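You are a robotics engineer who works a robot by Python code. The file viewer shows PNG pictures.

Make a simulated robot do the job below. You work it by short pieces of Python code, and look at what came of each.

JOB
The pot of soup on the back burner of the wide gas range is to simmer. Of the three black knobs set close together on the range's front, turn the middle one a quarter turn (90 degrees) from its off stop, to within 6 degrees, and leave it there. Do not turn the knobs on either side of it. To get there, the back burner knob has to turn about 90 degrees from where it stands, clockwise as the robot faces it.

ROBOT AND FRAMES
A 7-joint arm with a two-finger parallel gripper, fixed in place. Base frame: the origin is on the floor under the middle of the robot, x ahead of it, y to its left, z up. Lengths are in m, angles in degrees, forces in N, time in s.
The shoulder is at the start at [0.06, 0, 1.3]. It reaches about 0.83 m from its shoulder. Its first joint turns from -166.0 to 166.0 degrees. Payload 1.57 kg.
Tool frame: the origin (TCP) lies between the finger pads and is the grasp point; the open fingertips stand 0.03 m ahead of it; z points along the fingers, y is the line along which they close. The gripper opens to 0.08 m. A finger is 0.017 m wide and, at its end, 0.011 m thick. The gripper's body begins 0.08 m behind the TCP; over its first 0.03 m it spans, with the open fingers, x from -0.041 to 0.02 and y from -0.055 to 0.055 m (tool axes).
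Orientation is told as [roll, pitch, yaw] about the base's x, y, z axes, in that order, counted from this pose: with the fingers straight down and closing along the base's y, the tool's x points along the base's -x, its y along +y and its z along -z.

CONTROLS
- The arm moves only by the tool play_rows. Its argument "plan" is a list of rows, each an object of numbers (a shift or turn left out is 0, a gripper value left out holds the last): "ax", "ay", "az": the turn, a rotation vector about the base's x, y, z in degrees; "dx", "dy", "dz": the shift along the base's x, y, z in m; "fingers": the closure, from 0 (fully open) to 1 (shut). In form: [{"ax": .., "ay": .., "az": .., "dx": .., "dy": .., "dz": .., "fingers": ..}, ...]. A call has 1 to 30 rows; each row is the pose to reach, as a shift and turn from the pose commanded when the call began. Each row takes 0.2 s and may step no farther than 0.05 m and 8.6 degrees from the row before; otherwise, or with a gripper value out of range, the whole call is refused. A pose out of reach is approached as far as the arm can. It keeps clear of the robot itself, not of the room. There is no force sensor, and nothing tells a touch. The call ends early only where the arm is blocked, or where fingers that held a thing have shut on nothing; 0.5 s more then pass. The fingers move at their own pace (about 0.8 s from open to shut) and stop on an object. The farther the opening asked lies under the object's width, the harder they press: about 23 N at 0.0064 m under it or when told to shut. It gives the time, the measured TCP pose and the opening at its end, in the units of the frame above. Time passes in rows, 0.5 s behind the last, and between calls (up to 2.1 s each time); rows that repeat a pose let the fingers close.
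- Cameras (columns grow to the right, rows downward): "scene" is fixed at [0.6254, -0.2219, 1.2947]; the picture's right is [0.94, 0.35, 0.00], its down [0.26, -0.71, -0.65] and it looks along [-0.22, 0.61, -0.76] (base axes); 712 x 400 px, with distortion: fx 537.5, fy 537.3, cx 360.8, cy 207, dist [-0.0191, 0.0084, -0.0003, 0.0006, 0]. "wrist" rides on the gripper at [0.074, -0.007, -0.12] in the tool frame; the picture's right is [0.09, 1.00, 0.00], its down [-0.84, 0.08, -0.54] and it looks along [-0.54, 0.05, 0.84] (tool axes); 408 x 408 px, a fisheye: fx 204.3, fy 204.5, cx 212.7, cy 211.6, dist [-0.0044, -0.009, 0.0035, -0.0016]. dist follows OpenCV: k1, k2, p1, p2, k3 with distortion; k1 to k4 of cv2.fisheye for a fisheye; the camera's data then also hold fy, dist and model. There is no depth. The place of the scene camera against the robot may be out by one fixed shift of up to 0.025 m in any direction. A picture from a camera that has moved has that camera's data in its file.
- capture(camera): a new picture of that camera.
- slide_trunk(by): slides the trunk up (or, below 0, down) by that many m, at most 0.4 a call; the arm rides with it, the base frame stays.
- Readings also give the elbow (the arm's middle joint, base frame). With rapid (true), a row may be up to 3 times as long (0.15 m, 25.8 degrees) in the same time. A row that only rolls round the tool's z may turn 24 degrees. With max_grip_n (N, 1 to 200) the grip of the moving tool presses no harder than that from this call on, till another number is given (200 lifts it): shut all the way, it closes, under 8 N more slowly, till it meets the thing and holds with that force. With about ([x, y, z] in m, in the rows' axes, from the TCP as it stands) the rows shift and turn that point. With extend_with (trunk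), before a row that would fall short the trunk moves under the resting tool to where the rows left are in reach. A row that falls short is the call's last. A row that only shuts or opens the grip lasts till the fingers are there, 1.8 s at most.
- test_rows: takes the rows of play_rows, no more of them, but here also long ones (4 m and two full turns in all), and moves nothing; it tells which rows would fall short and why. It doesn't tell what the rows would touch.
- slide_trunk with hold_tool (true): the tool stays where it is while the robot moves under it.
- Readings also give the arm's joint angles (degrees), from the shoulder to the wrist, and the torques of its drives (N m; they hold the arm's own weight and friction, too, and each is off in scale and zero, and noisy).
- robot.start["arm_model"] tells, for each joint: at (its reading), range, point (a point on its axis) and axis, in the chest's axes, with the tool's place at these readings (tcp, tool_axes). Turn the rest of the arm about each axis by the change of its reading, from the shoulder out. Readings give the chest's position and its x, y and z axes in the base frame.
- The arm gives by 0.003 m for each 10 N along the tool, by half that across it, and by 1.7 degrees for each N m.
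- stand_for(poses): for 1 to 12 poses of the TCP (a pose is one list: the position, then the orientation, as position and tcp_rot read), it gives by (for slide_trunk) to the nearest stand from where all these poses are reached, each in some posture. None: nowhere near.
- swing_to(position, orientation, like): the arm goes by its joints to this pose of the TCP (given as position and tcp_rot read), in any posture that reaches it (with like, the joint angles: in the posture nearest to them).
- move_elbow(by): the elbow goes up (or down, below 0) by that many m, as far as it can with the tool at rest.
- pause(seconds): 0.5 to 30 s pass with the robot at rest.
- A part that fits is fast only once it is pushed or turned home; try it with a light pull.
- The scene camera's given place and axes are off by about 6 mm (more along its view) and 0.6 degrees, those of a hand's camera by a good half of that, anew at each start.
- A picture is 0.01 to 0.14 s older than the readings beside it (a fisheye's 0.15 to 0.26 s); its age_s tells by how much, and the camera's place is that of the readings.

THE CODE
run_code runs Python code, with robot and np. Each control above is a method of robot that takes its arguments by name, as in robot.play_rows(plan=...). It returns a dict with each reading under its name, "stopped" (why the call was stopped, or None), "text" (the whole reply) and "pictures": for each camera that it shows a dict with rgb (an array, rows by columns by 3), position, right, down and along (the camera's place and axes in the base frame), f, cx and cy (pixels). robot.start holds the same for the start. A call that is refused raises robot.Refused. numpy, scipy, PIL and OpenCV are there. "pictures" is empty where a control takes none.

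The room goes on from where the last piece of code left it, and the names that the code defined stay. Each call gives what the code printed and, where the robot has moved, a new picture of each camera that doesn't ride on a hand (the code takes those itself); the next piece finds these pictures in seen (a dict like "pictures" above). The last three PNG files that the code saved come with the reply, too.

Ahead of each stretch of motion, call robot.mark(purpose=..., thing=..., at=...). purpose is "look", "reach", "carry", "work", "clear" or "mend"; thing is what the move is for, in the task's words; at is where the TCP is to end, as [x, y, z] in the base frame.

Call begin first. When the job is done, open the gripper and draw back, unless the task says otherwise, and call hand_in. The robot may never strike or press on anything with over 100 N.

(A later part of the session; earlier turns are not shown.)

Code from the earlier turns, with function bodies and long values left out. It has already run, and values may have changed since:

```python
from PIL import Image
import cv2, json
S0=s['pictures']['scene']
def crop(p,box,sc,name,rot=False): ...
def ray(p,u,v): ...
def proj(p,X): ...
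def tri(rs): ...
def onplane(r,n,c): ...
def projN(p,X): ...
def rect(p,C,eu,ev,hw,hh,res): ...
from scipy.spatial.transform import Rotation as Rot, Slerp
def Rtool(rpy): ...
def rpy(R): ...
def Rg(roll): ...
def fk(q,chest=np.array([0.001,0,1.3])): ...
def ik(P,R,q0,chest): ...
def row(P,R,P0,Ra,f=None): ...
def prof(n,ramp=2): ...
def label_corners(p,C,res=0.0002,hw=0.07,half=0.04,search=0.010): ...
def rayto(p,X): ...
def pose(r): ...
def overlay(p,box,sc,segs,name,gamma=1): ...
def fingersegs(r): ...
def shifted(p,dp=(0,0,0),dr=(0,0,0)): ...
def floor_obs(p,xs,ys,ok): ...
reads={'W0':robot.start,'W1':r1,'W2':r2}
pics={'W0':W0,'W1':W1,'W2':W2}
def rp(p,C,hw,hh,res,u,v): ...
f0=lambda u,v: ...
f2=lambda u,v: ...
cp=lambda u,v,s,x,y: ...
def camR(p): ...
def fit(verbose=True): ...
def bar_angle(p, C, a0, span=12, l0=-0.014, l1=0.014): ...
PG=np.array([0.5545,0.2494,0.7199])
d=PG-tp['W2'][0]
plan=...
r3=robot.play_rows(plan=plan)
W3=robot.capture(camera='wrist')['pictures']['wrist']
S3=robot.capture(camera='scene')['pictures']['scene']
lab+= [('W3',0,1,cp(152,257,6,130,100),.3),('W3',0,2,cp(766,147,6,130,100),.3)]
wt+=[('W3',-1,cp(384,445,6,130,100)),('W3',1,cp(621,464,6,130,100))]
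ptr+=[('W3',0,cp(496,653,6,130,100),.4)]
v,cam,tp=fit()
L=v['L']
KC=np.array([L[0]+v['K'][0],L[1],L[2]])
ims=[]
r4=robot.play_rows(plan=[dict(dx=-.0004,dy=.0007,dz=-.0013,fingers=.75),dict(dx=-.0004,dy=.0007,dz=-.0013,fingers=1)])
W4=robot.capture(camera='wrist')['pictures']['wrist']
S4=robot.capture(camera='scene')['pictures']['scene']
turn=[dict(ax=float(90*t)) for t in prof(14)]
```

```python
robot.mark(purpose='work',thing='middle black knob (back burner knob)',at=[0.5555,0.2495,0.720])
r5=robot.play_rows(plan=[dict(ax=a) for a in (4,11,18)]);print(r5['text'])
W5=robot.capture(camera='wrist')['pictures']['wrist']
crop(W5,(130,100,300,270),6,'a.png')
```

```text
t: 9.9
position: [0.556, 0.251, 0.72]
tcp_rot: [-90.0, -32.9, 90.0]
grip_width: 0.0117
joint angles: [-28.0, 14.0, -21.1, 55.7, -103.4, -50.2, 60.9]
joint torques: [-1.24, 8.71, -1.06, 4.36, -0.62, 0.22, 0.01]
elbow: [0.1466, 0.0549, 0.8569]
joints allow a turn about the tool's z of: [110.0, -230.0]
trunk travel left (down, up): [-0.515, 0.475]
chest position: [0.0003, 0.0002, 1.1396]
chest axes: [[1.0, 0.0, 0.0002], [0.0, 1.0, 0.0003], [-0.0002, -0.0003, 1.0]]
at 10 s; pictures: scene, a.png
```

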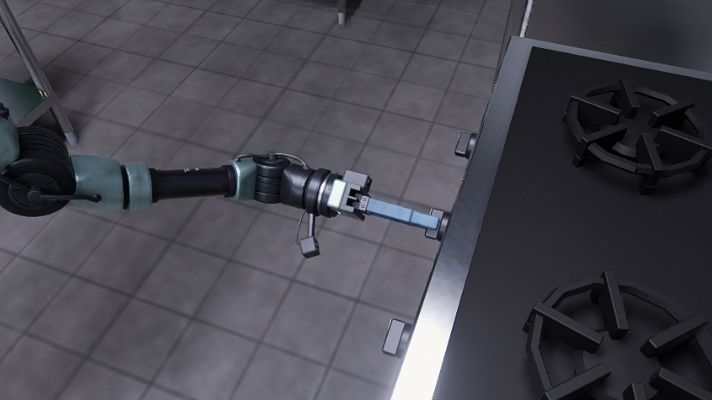

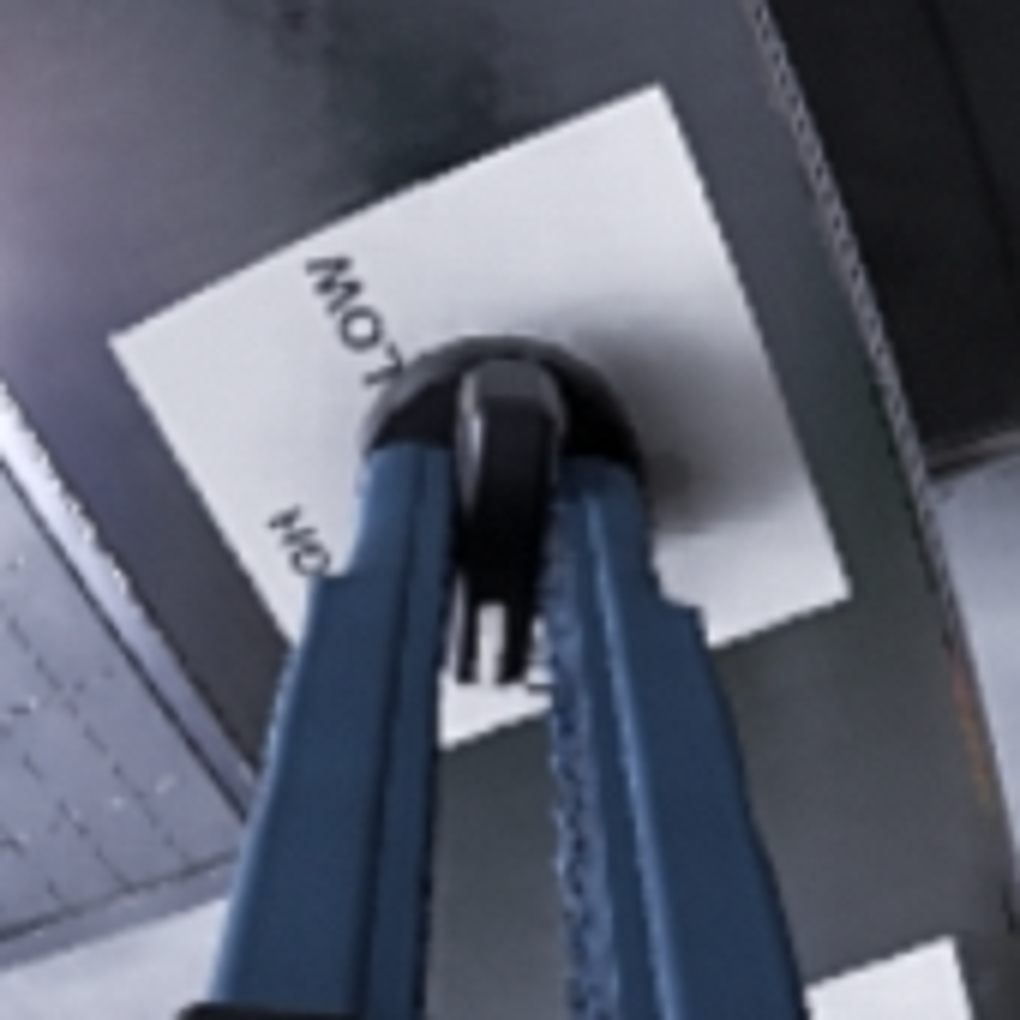

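```python
r6=robot.play_rows(plan=[dict(ax=float(72*t)) for t in prof(10,1)]);print(r6['text'])
W6=robot.capture(camera='wrist')['pictures']['wrist']
crop(W6,(0,0,408,408),2,'a.png')
print('turn',Rot.from_matrix(pose(r6)[1]@pose(r4)[1].T).as_rotvec(degrees=True))
def corr(p):
    M0=camR(W3);M1=camR(cam['W3']);M=camR(p);q=dict(p)
    q['position']=p['position']+M@M0.T@(cam['W3']['position']-W3['position'])
    q['right'],q['down'],q['along']=(M@M0.T@M1).T;return q
im=rect(corr(W6),KC,[0,-1,0],[0,0,-1],0.06,0.06,0.000125);Image.fromarray((255*(im/255.)**.6).astype(np.uint8)).save('b.png')
crop(W6,(130,100,300,270),6,'c.png')
```

```text
t: 12.1
position: [0.556, 0.2511, 0.72]
tcp_rot: [89.7, -75.1, -89.8]
grip_width: 0.0117
joint angles: [-25.6, 14.1, -24.5, 56.0, -102.1, -50.6, 132.6]
joint torques: [-0.11, 7.49, -0.09, 4.15, -0.66, -0.66, 0.09]
elbow: [0.1449, 0.0567, 0.8552]
joints allow a turn about the tool's z of: [40.0, -300.0]
trunk travel left (down, up): [-0.515, 0.475]
chest position: [0.0006, 0.0004, 1.1396]
chest axes: [[1.0, 0.0, -0.0002], [0.0, 1.0, -0.0001], [0.0002, 0.0001, 1.0]]
turn [89.7993 -0.1992 -0.2448]
at 12 s; pictures: scene, a.png, b.png, c.png
```

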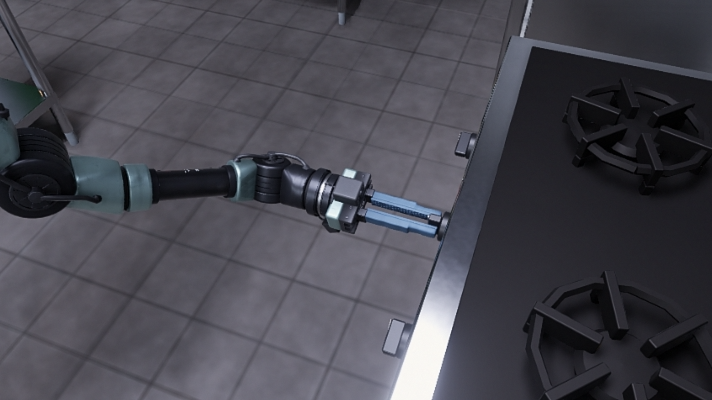

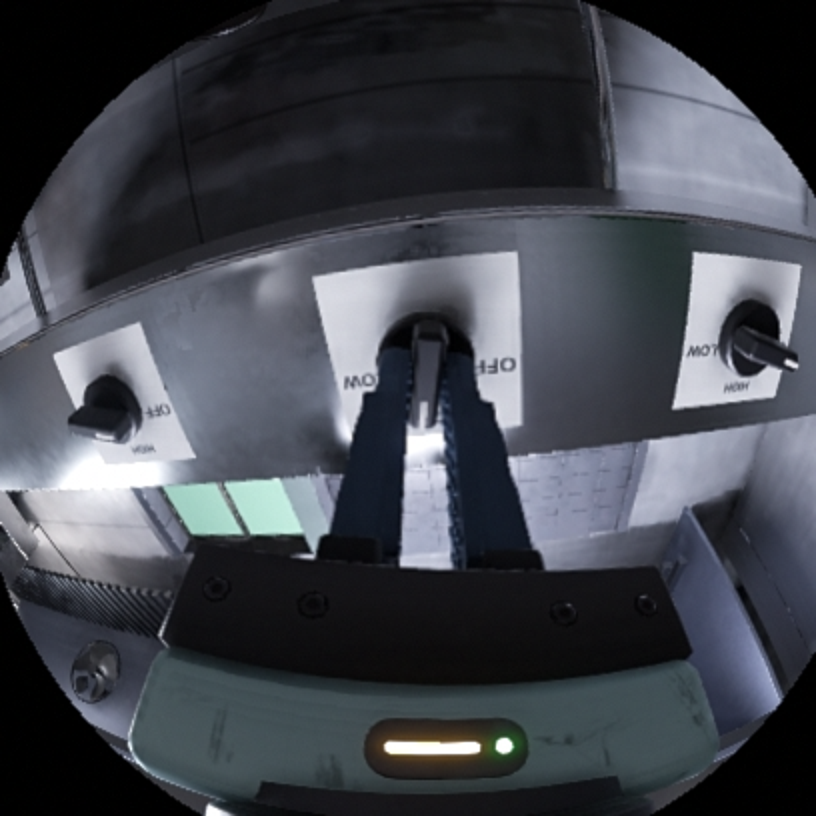

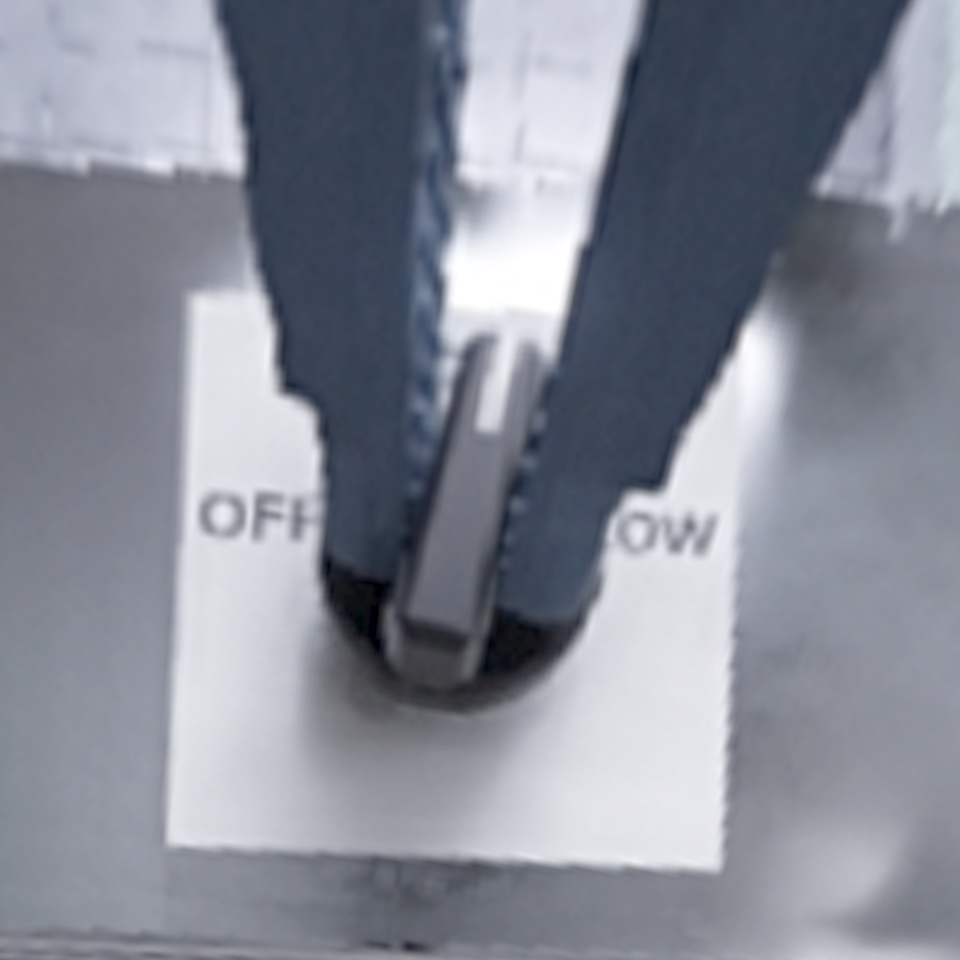

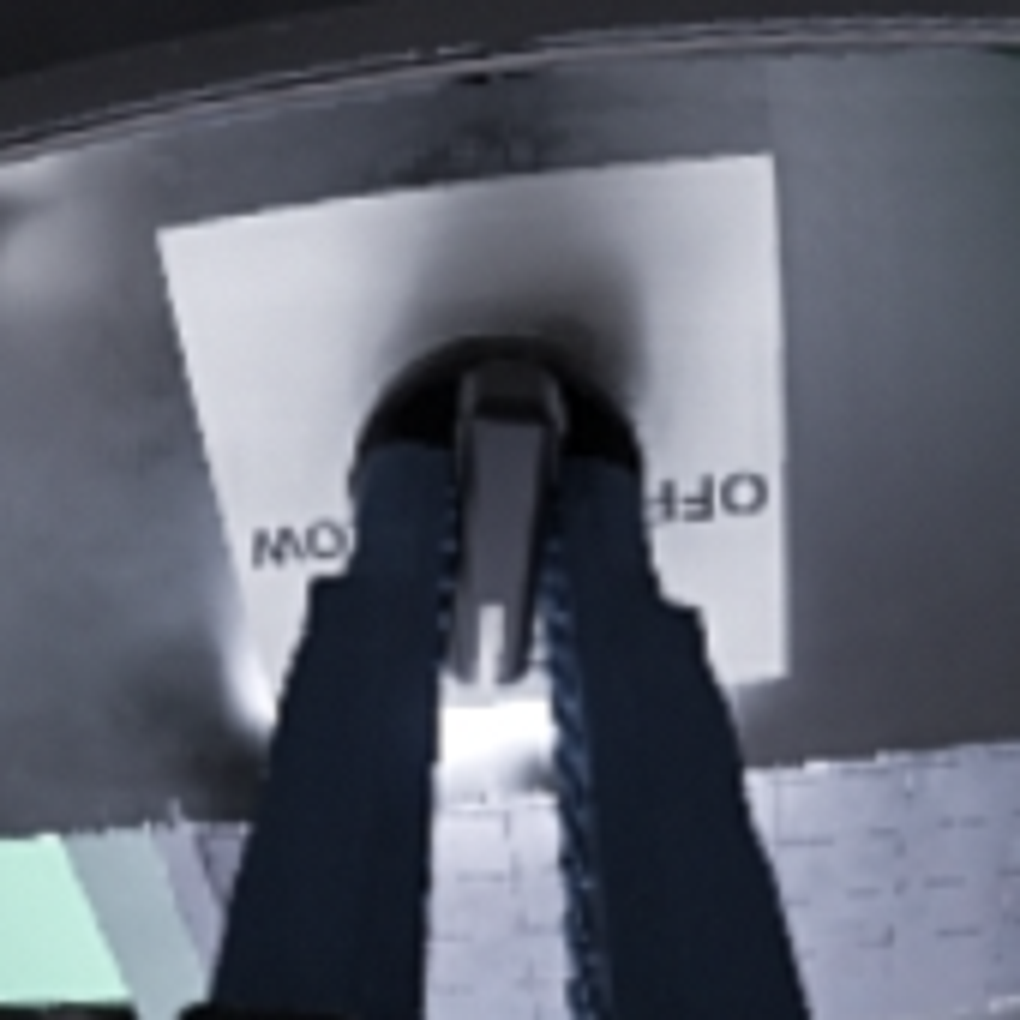

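```python
W7=robot.capture(camera='wrist')['pictures']['wrist'];print(W6['age_s'],W7['age_s'],W6['right'],W7['right'])
im=rect(corr(W7),KC,[0,-1,0],[0,0,-1],0.06,0.06,0.000125);Image.fromarray((255*(im/255.)**.6).astype(np.uint8)).save('b.png')
print(bar_angle(corr(W7),KC,104,l0=-.016,l1=.004),label_corners(corr(W7),L[:3],half=.0425,search=.005)[1])
```

```text
0.204 0.204 [0.0007 0.986  0.1669] [0.0007 0.986  0.1669]
105.0 {'top': np.float64(-0.98), 'bot': np.float64(2.63), 'left': np.float64(-2.97), 'right': np.float64(-2.87)}
at 12 s; pictures: b.png
```

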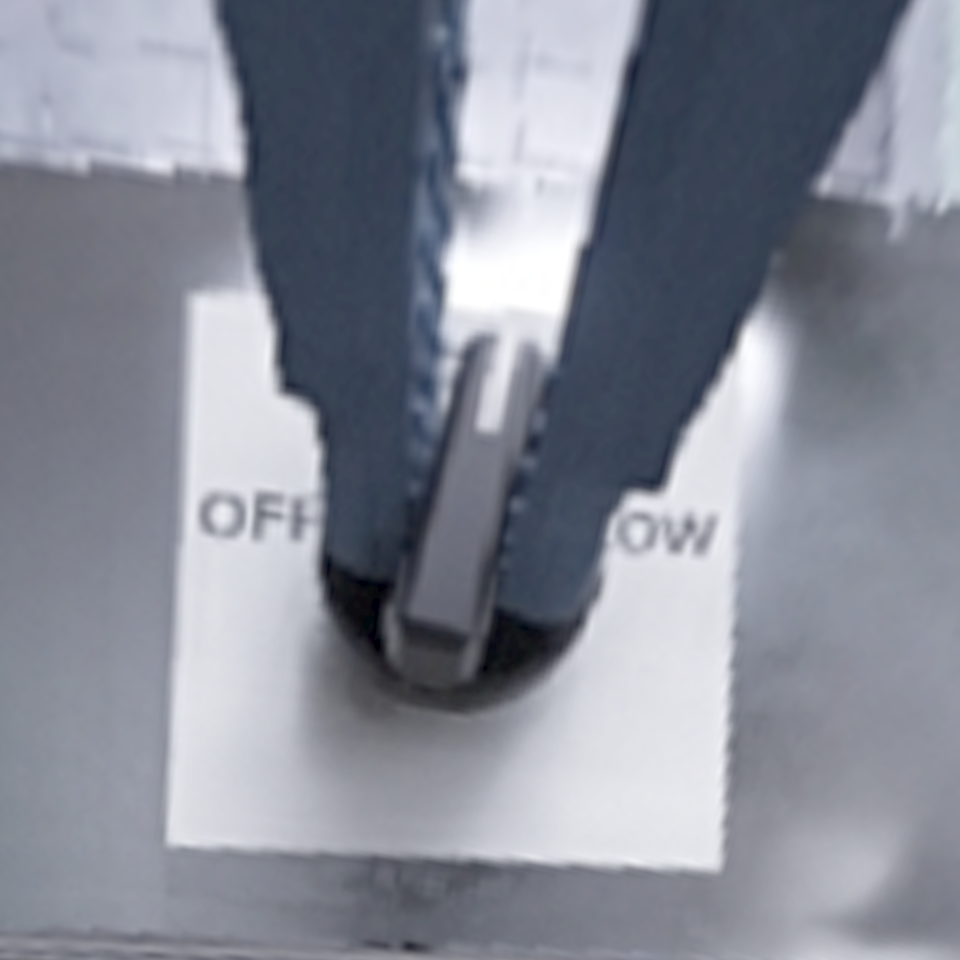

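```python
robot.mark(purpose='clear',thing='middle black knob (back burner knob)',at=[0.436,0.250,0.720])
plan=[dict(fingers=.6)]+[dict(dx=-x,fingers=f) for x,f in ((.012,.45),(.04,.25),(.075,.05),(.103,0),(.117,0),(.12,0))]
r8=robot.play_rows(plan=plan);print(r8['text'])
W8=robot.capture(camera='wrist')['pictures']['wrist'];S8=robot.capture(camera='scene')['pictures']['scene']
c8=corr(W8)
print('middle',bar_angle(c8,KC,104,l0=-.016,l1=.004),bar_angle(c8,KC,104,l0=-.016,l1=.010),label_corners(c8,L[:3],half=.0425,search=.005)[1])
im=rect(c8,KC,[0,-1,0],[0,0,-1],0.25,0.08,0.00033);Image.fromarray((255*(im/255.)**.7).astype(np.uint8)).save('a.png')
im=rect(c8,KC,[0,-1,0],[0,0,-1],0.05,0.05,0.000125);im=(255*(im/255.)**.6).astype(np.uint8)
for o in(-50,0,50):cv2.line(im,(400+107+o,0),(400-107+o,800),(255,0,0))
Image.fromarray(im).save('b.png')
Image.fromarray(np.hstack([S0['rgb'][110:370,370:490],S8['rgb'][110:370,370:490]])).resize((960,1040),Image.BICUBIC).save('c.png')
```

```text
t: 14.1
position: [0.4326, 0.2512, 0.7175]
tcp_rot: [90.8, -75.0, -90.6]
grip_width: 0.0797
joint angles: [-29.1, -3.4, -28.0, 75.0, -103.1, -59.3, 126.2]
joint torques: [-0.08, 5.82, -0.05, 4.3, -0.85, -0.53, 0.07]
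elbow: [0.0624, 0.0162, 0.8406]
joints allow a turn about the tool's z of: [40.0, -290.0]
trunk travel left (down, up): [-0.515, 0.475]
chest position: [0.0004, 0.0004, 1.1396]
chest axes: [[1.0, 0.0, 0.0], [0.0, 1.0, 0.0], [0.0, 0.0, 1.0]]
middle 101.5 106.25 {'top': np.float64(-0.22), 'bot': np.float64(-0.18), 'left': np.float64(-0.07), 'right': np.float64(0.29)}
at 14 s; pictures: scene, a.png, b.png, c.png
```

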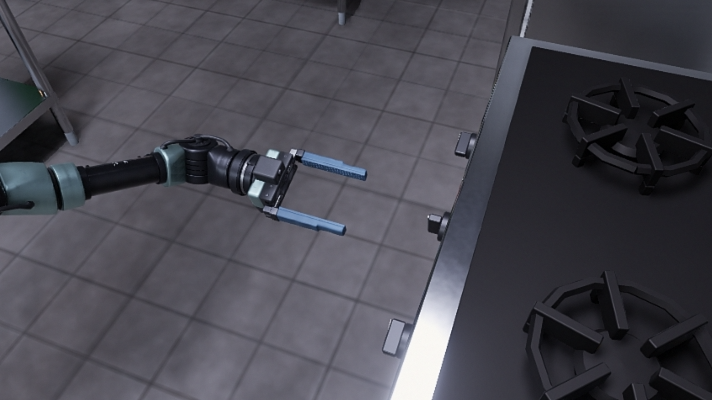

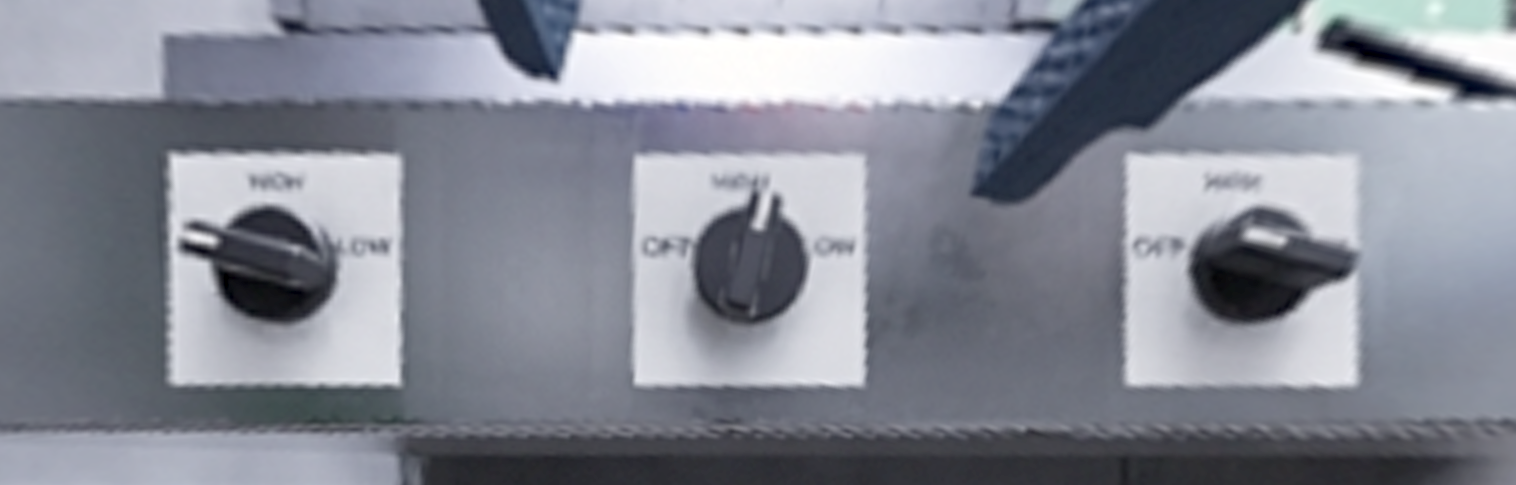

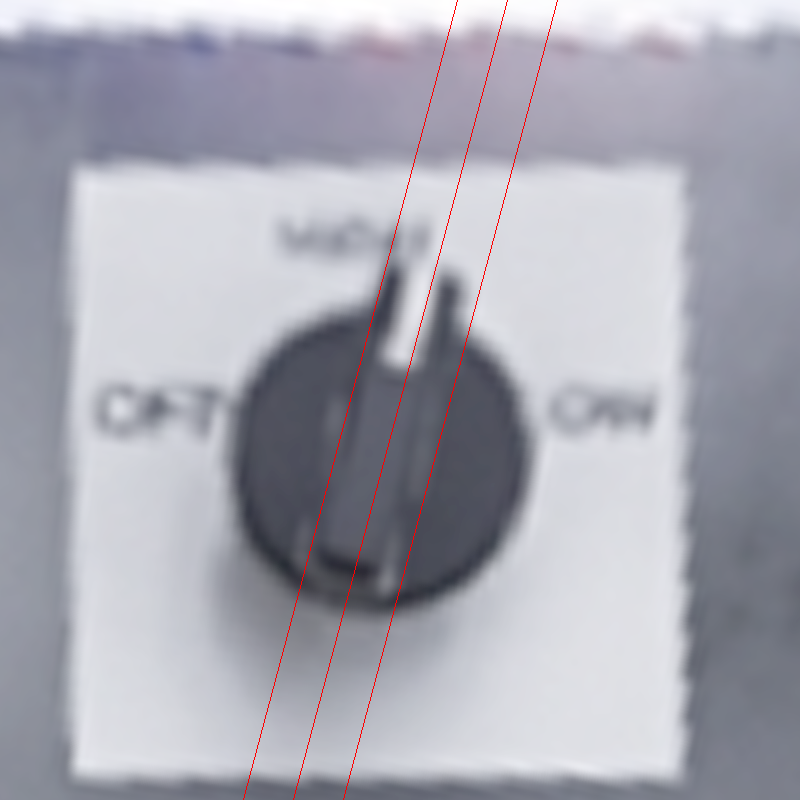

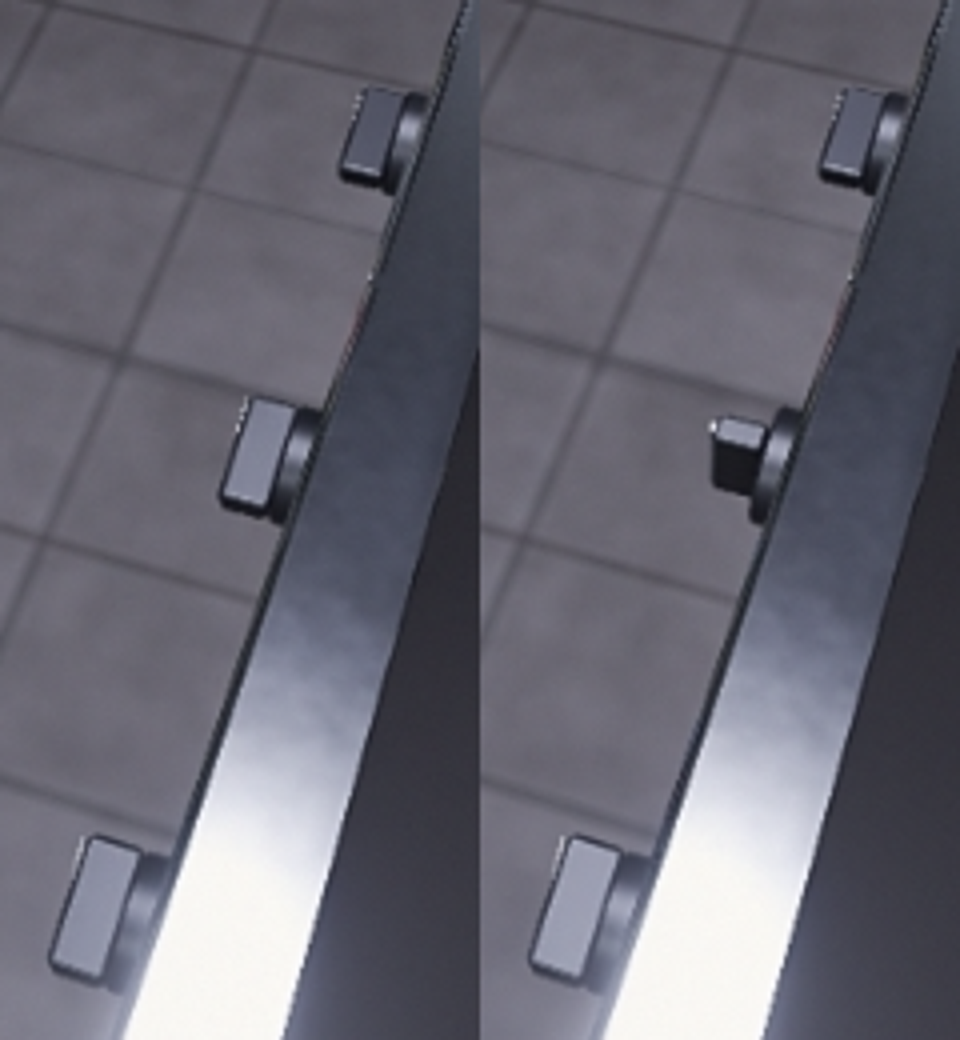

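Request:
hand_in()

```text
Handed in.
```

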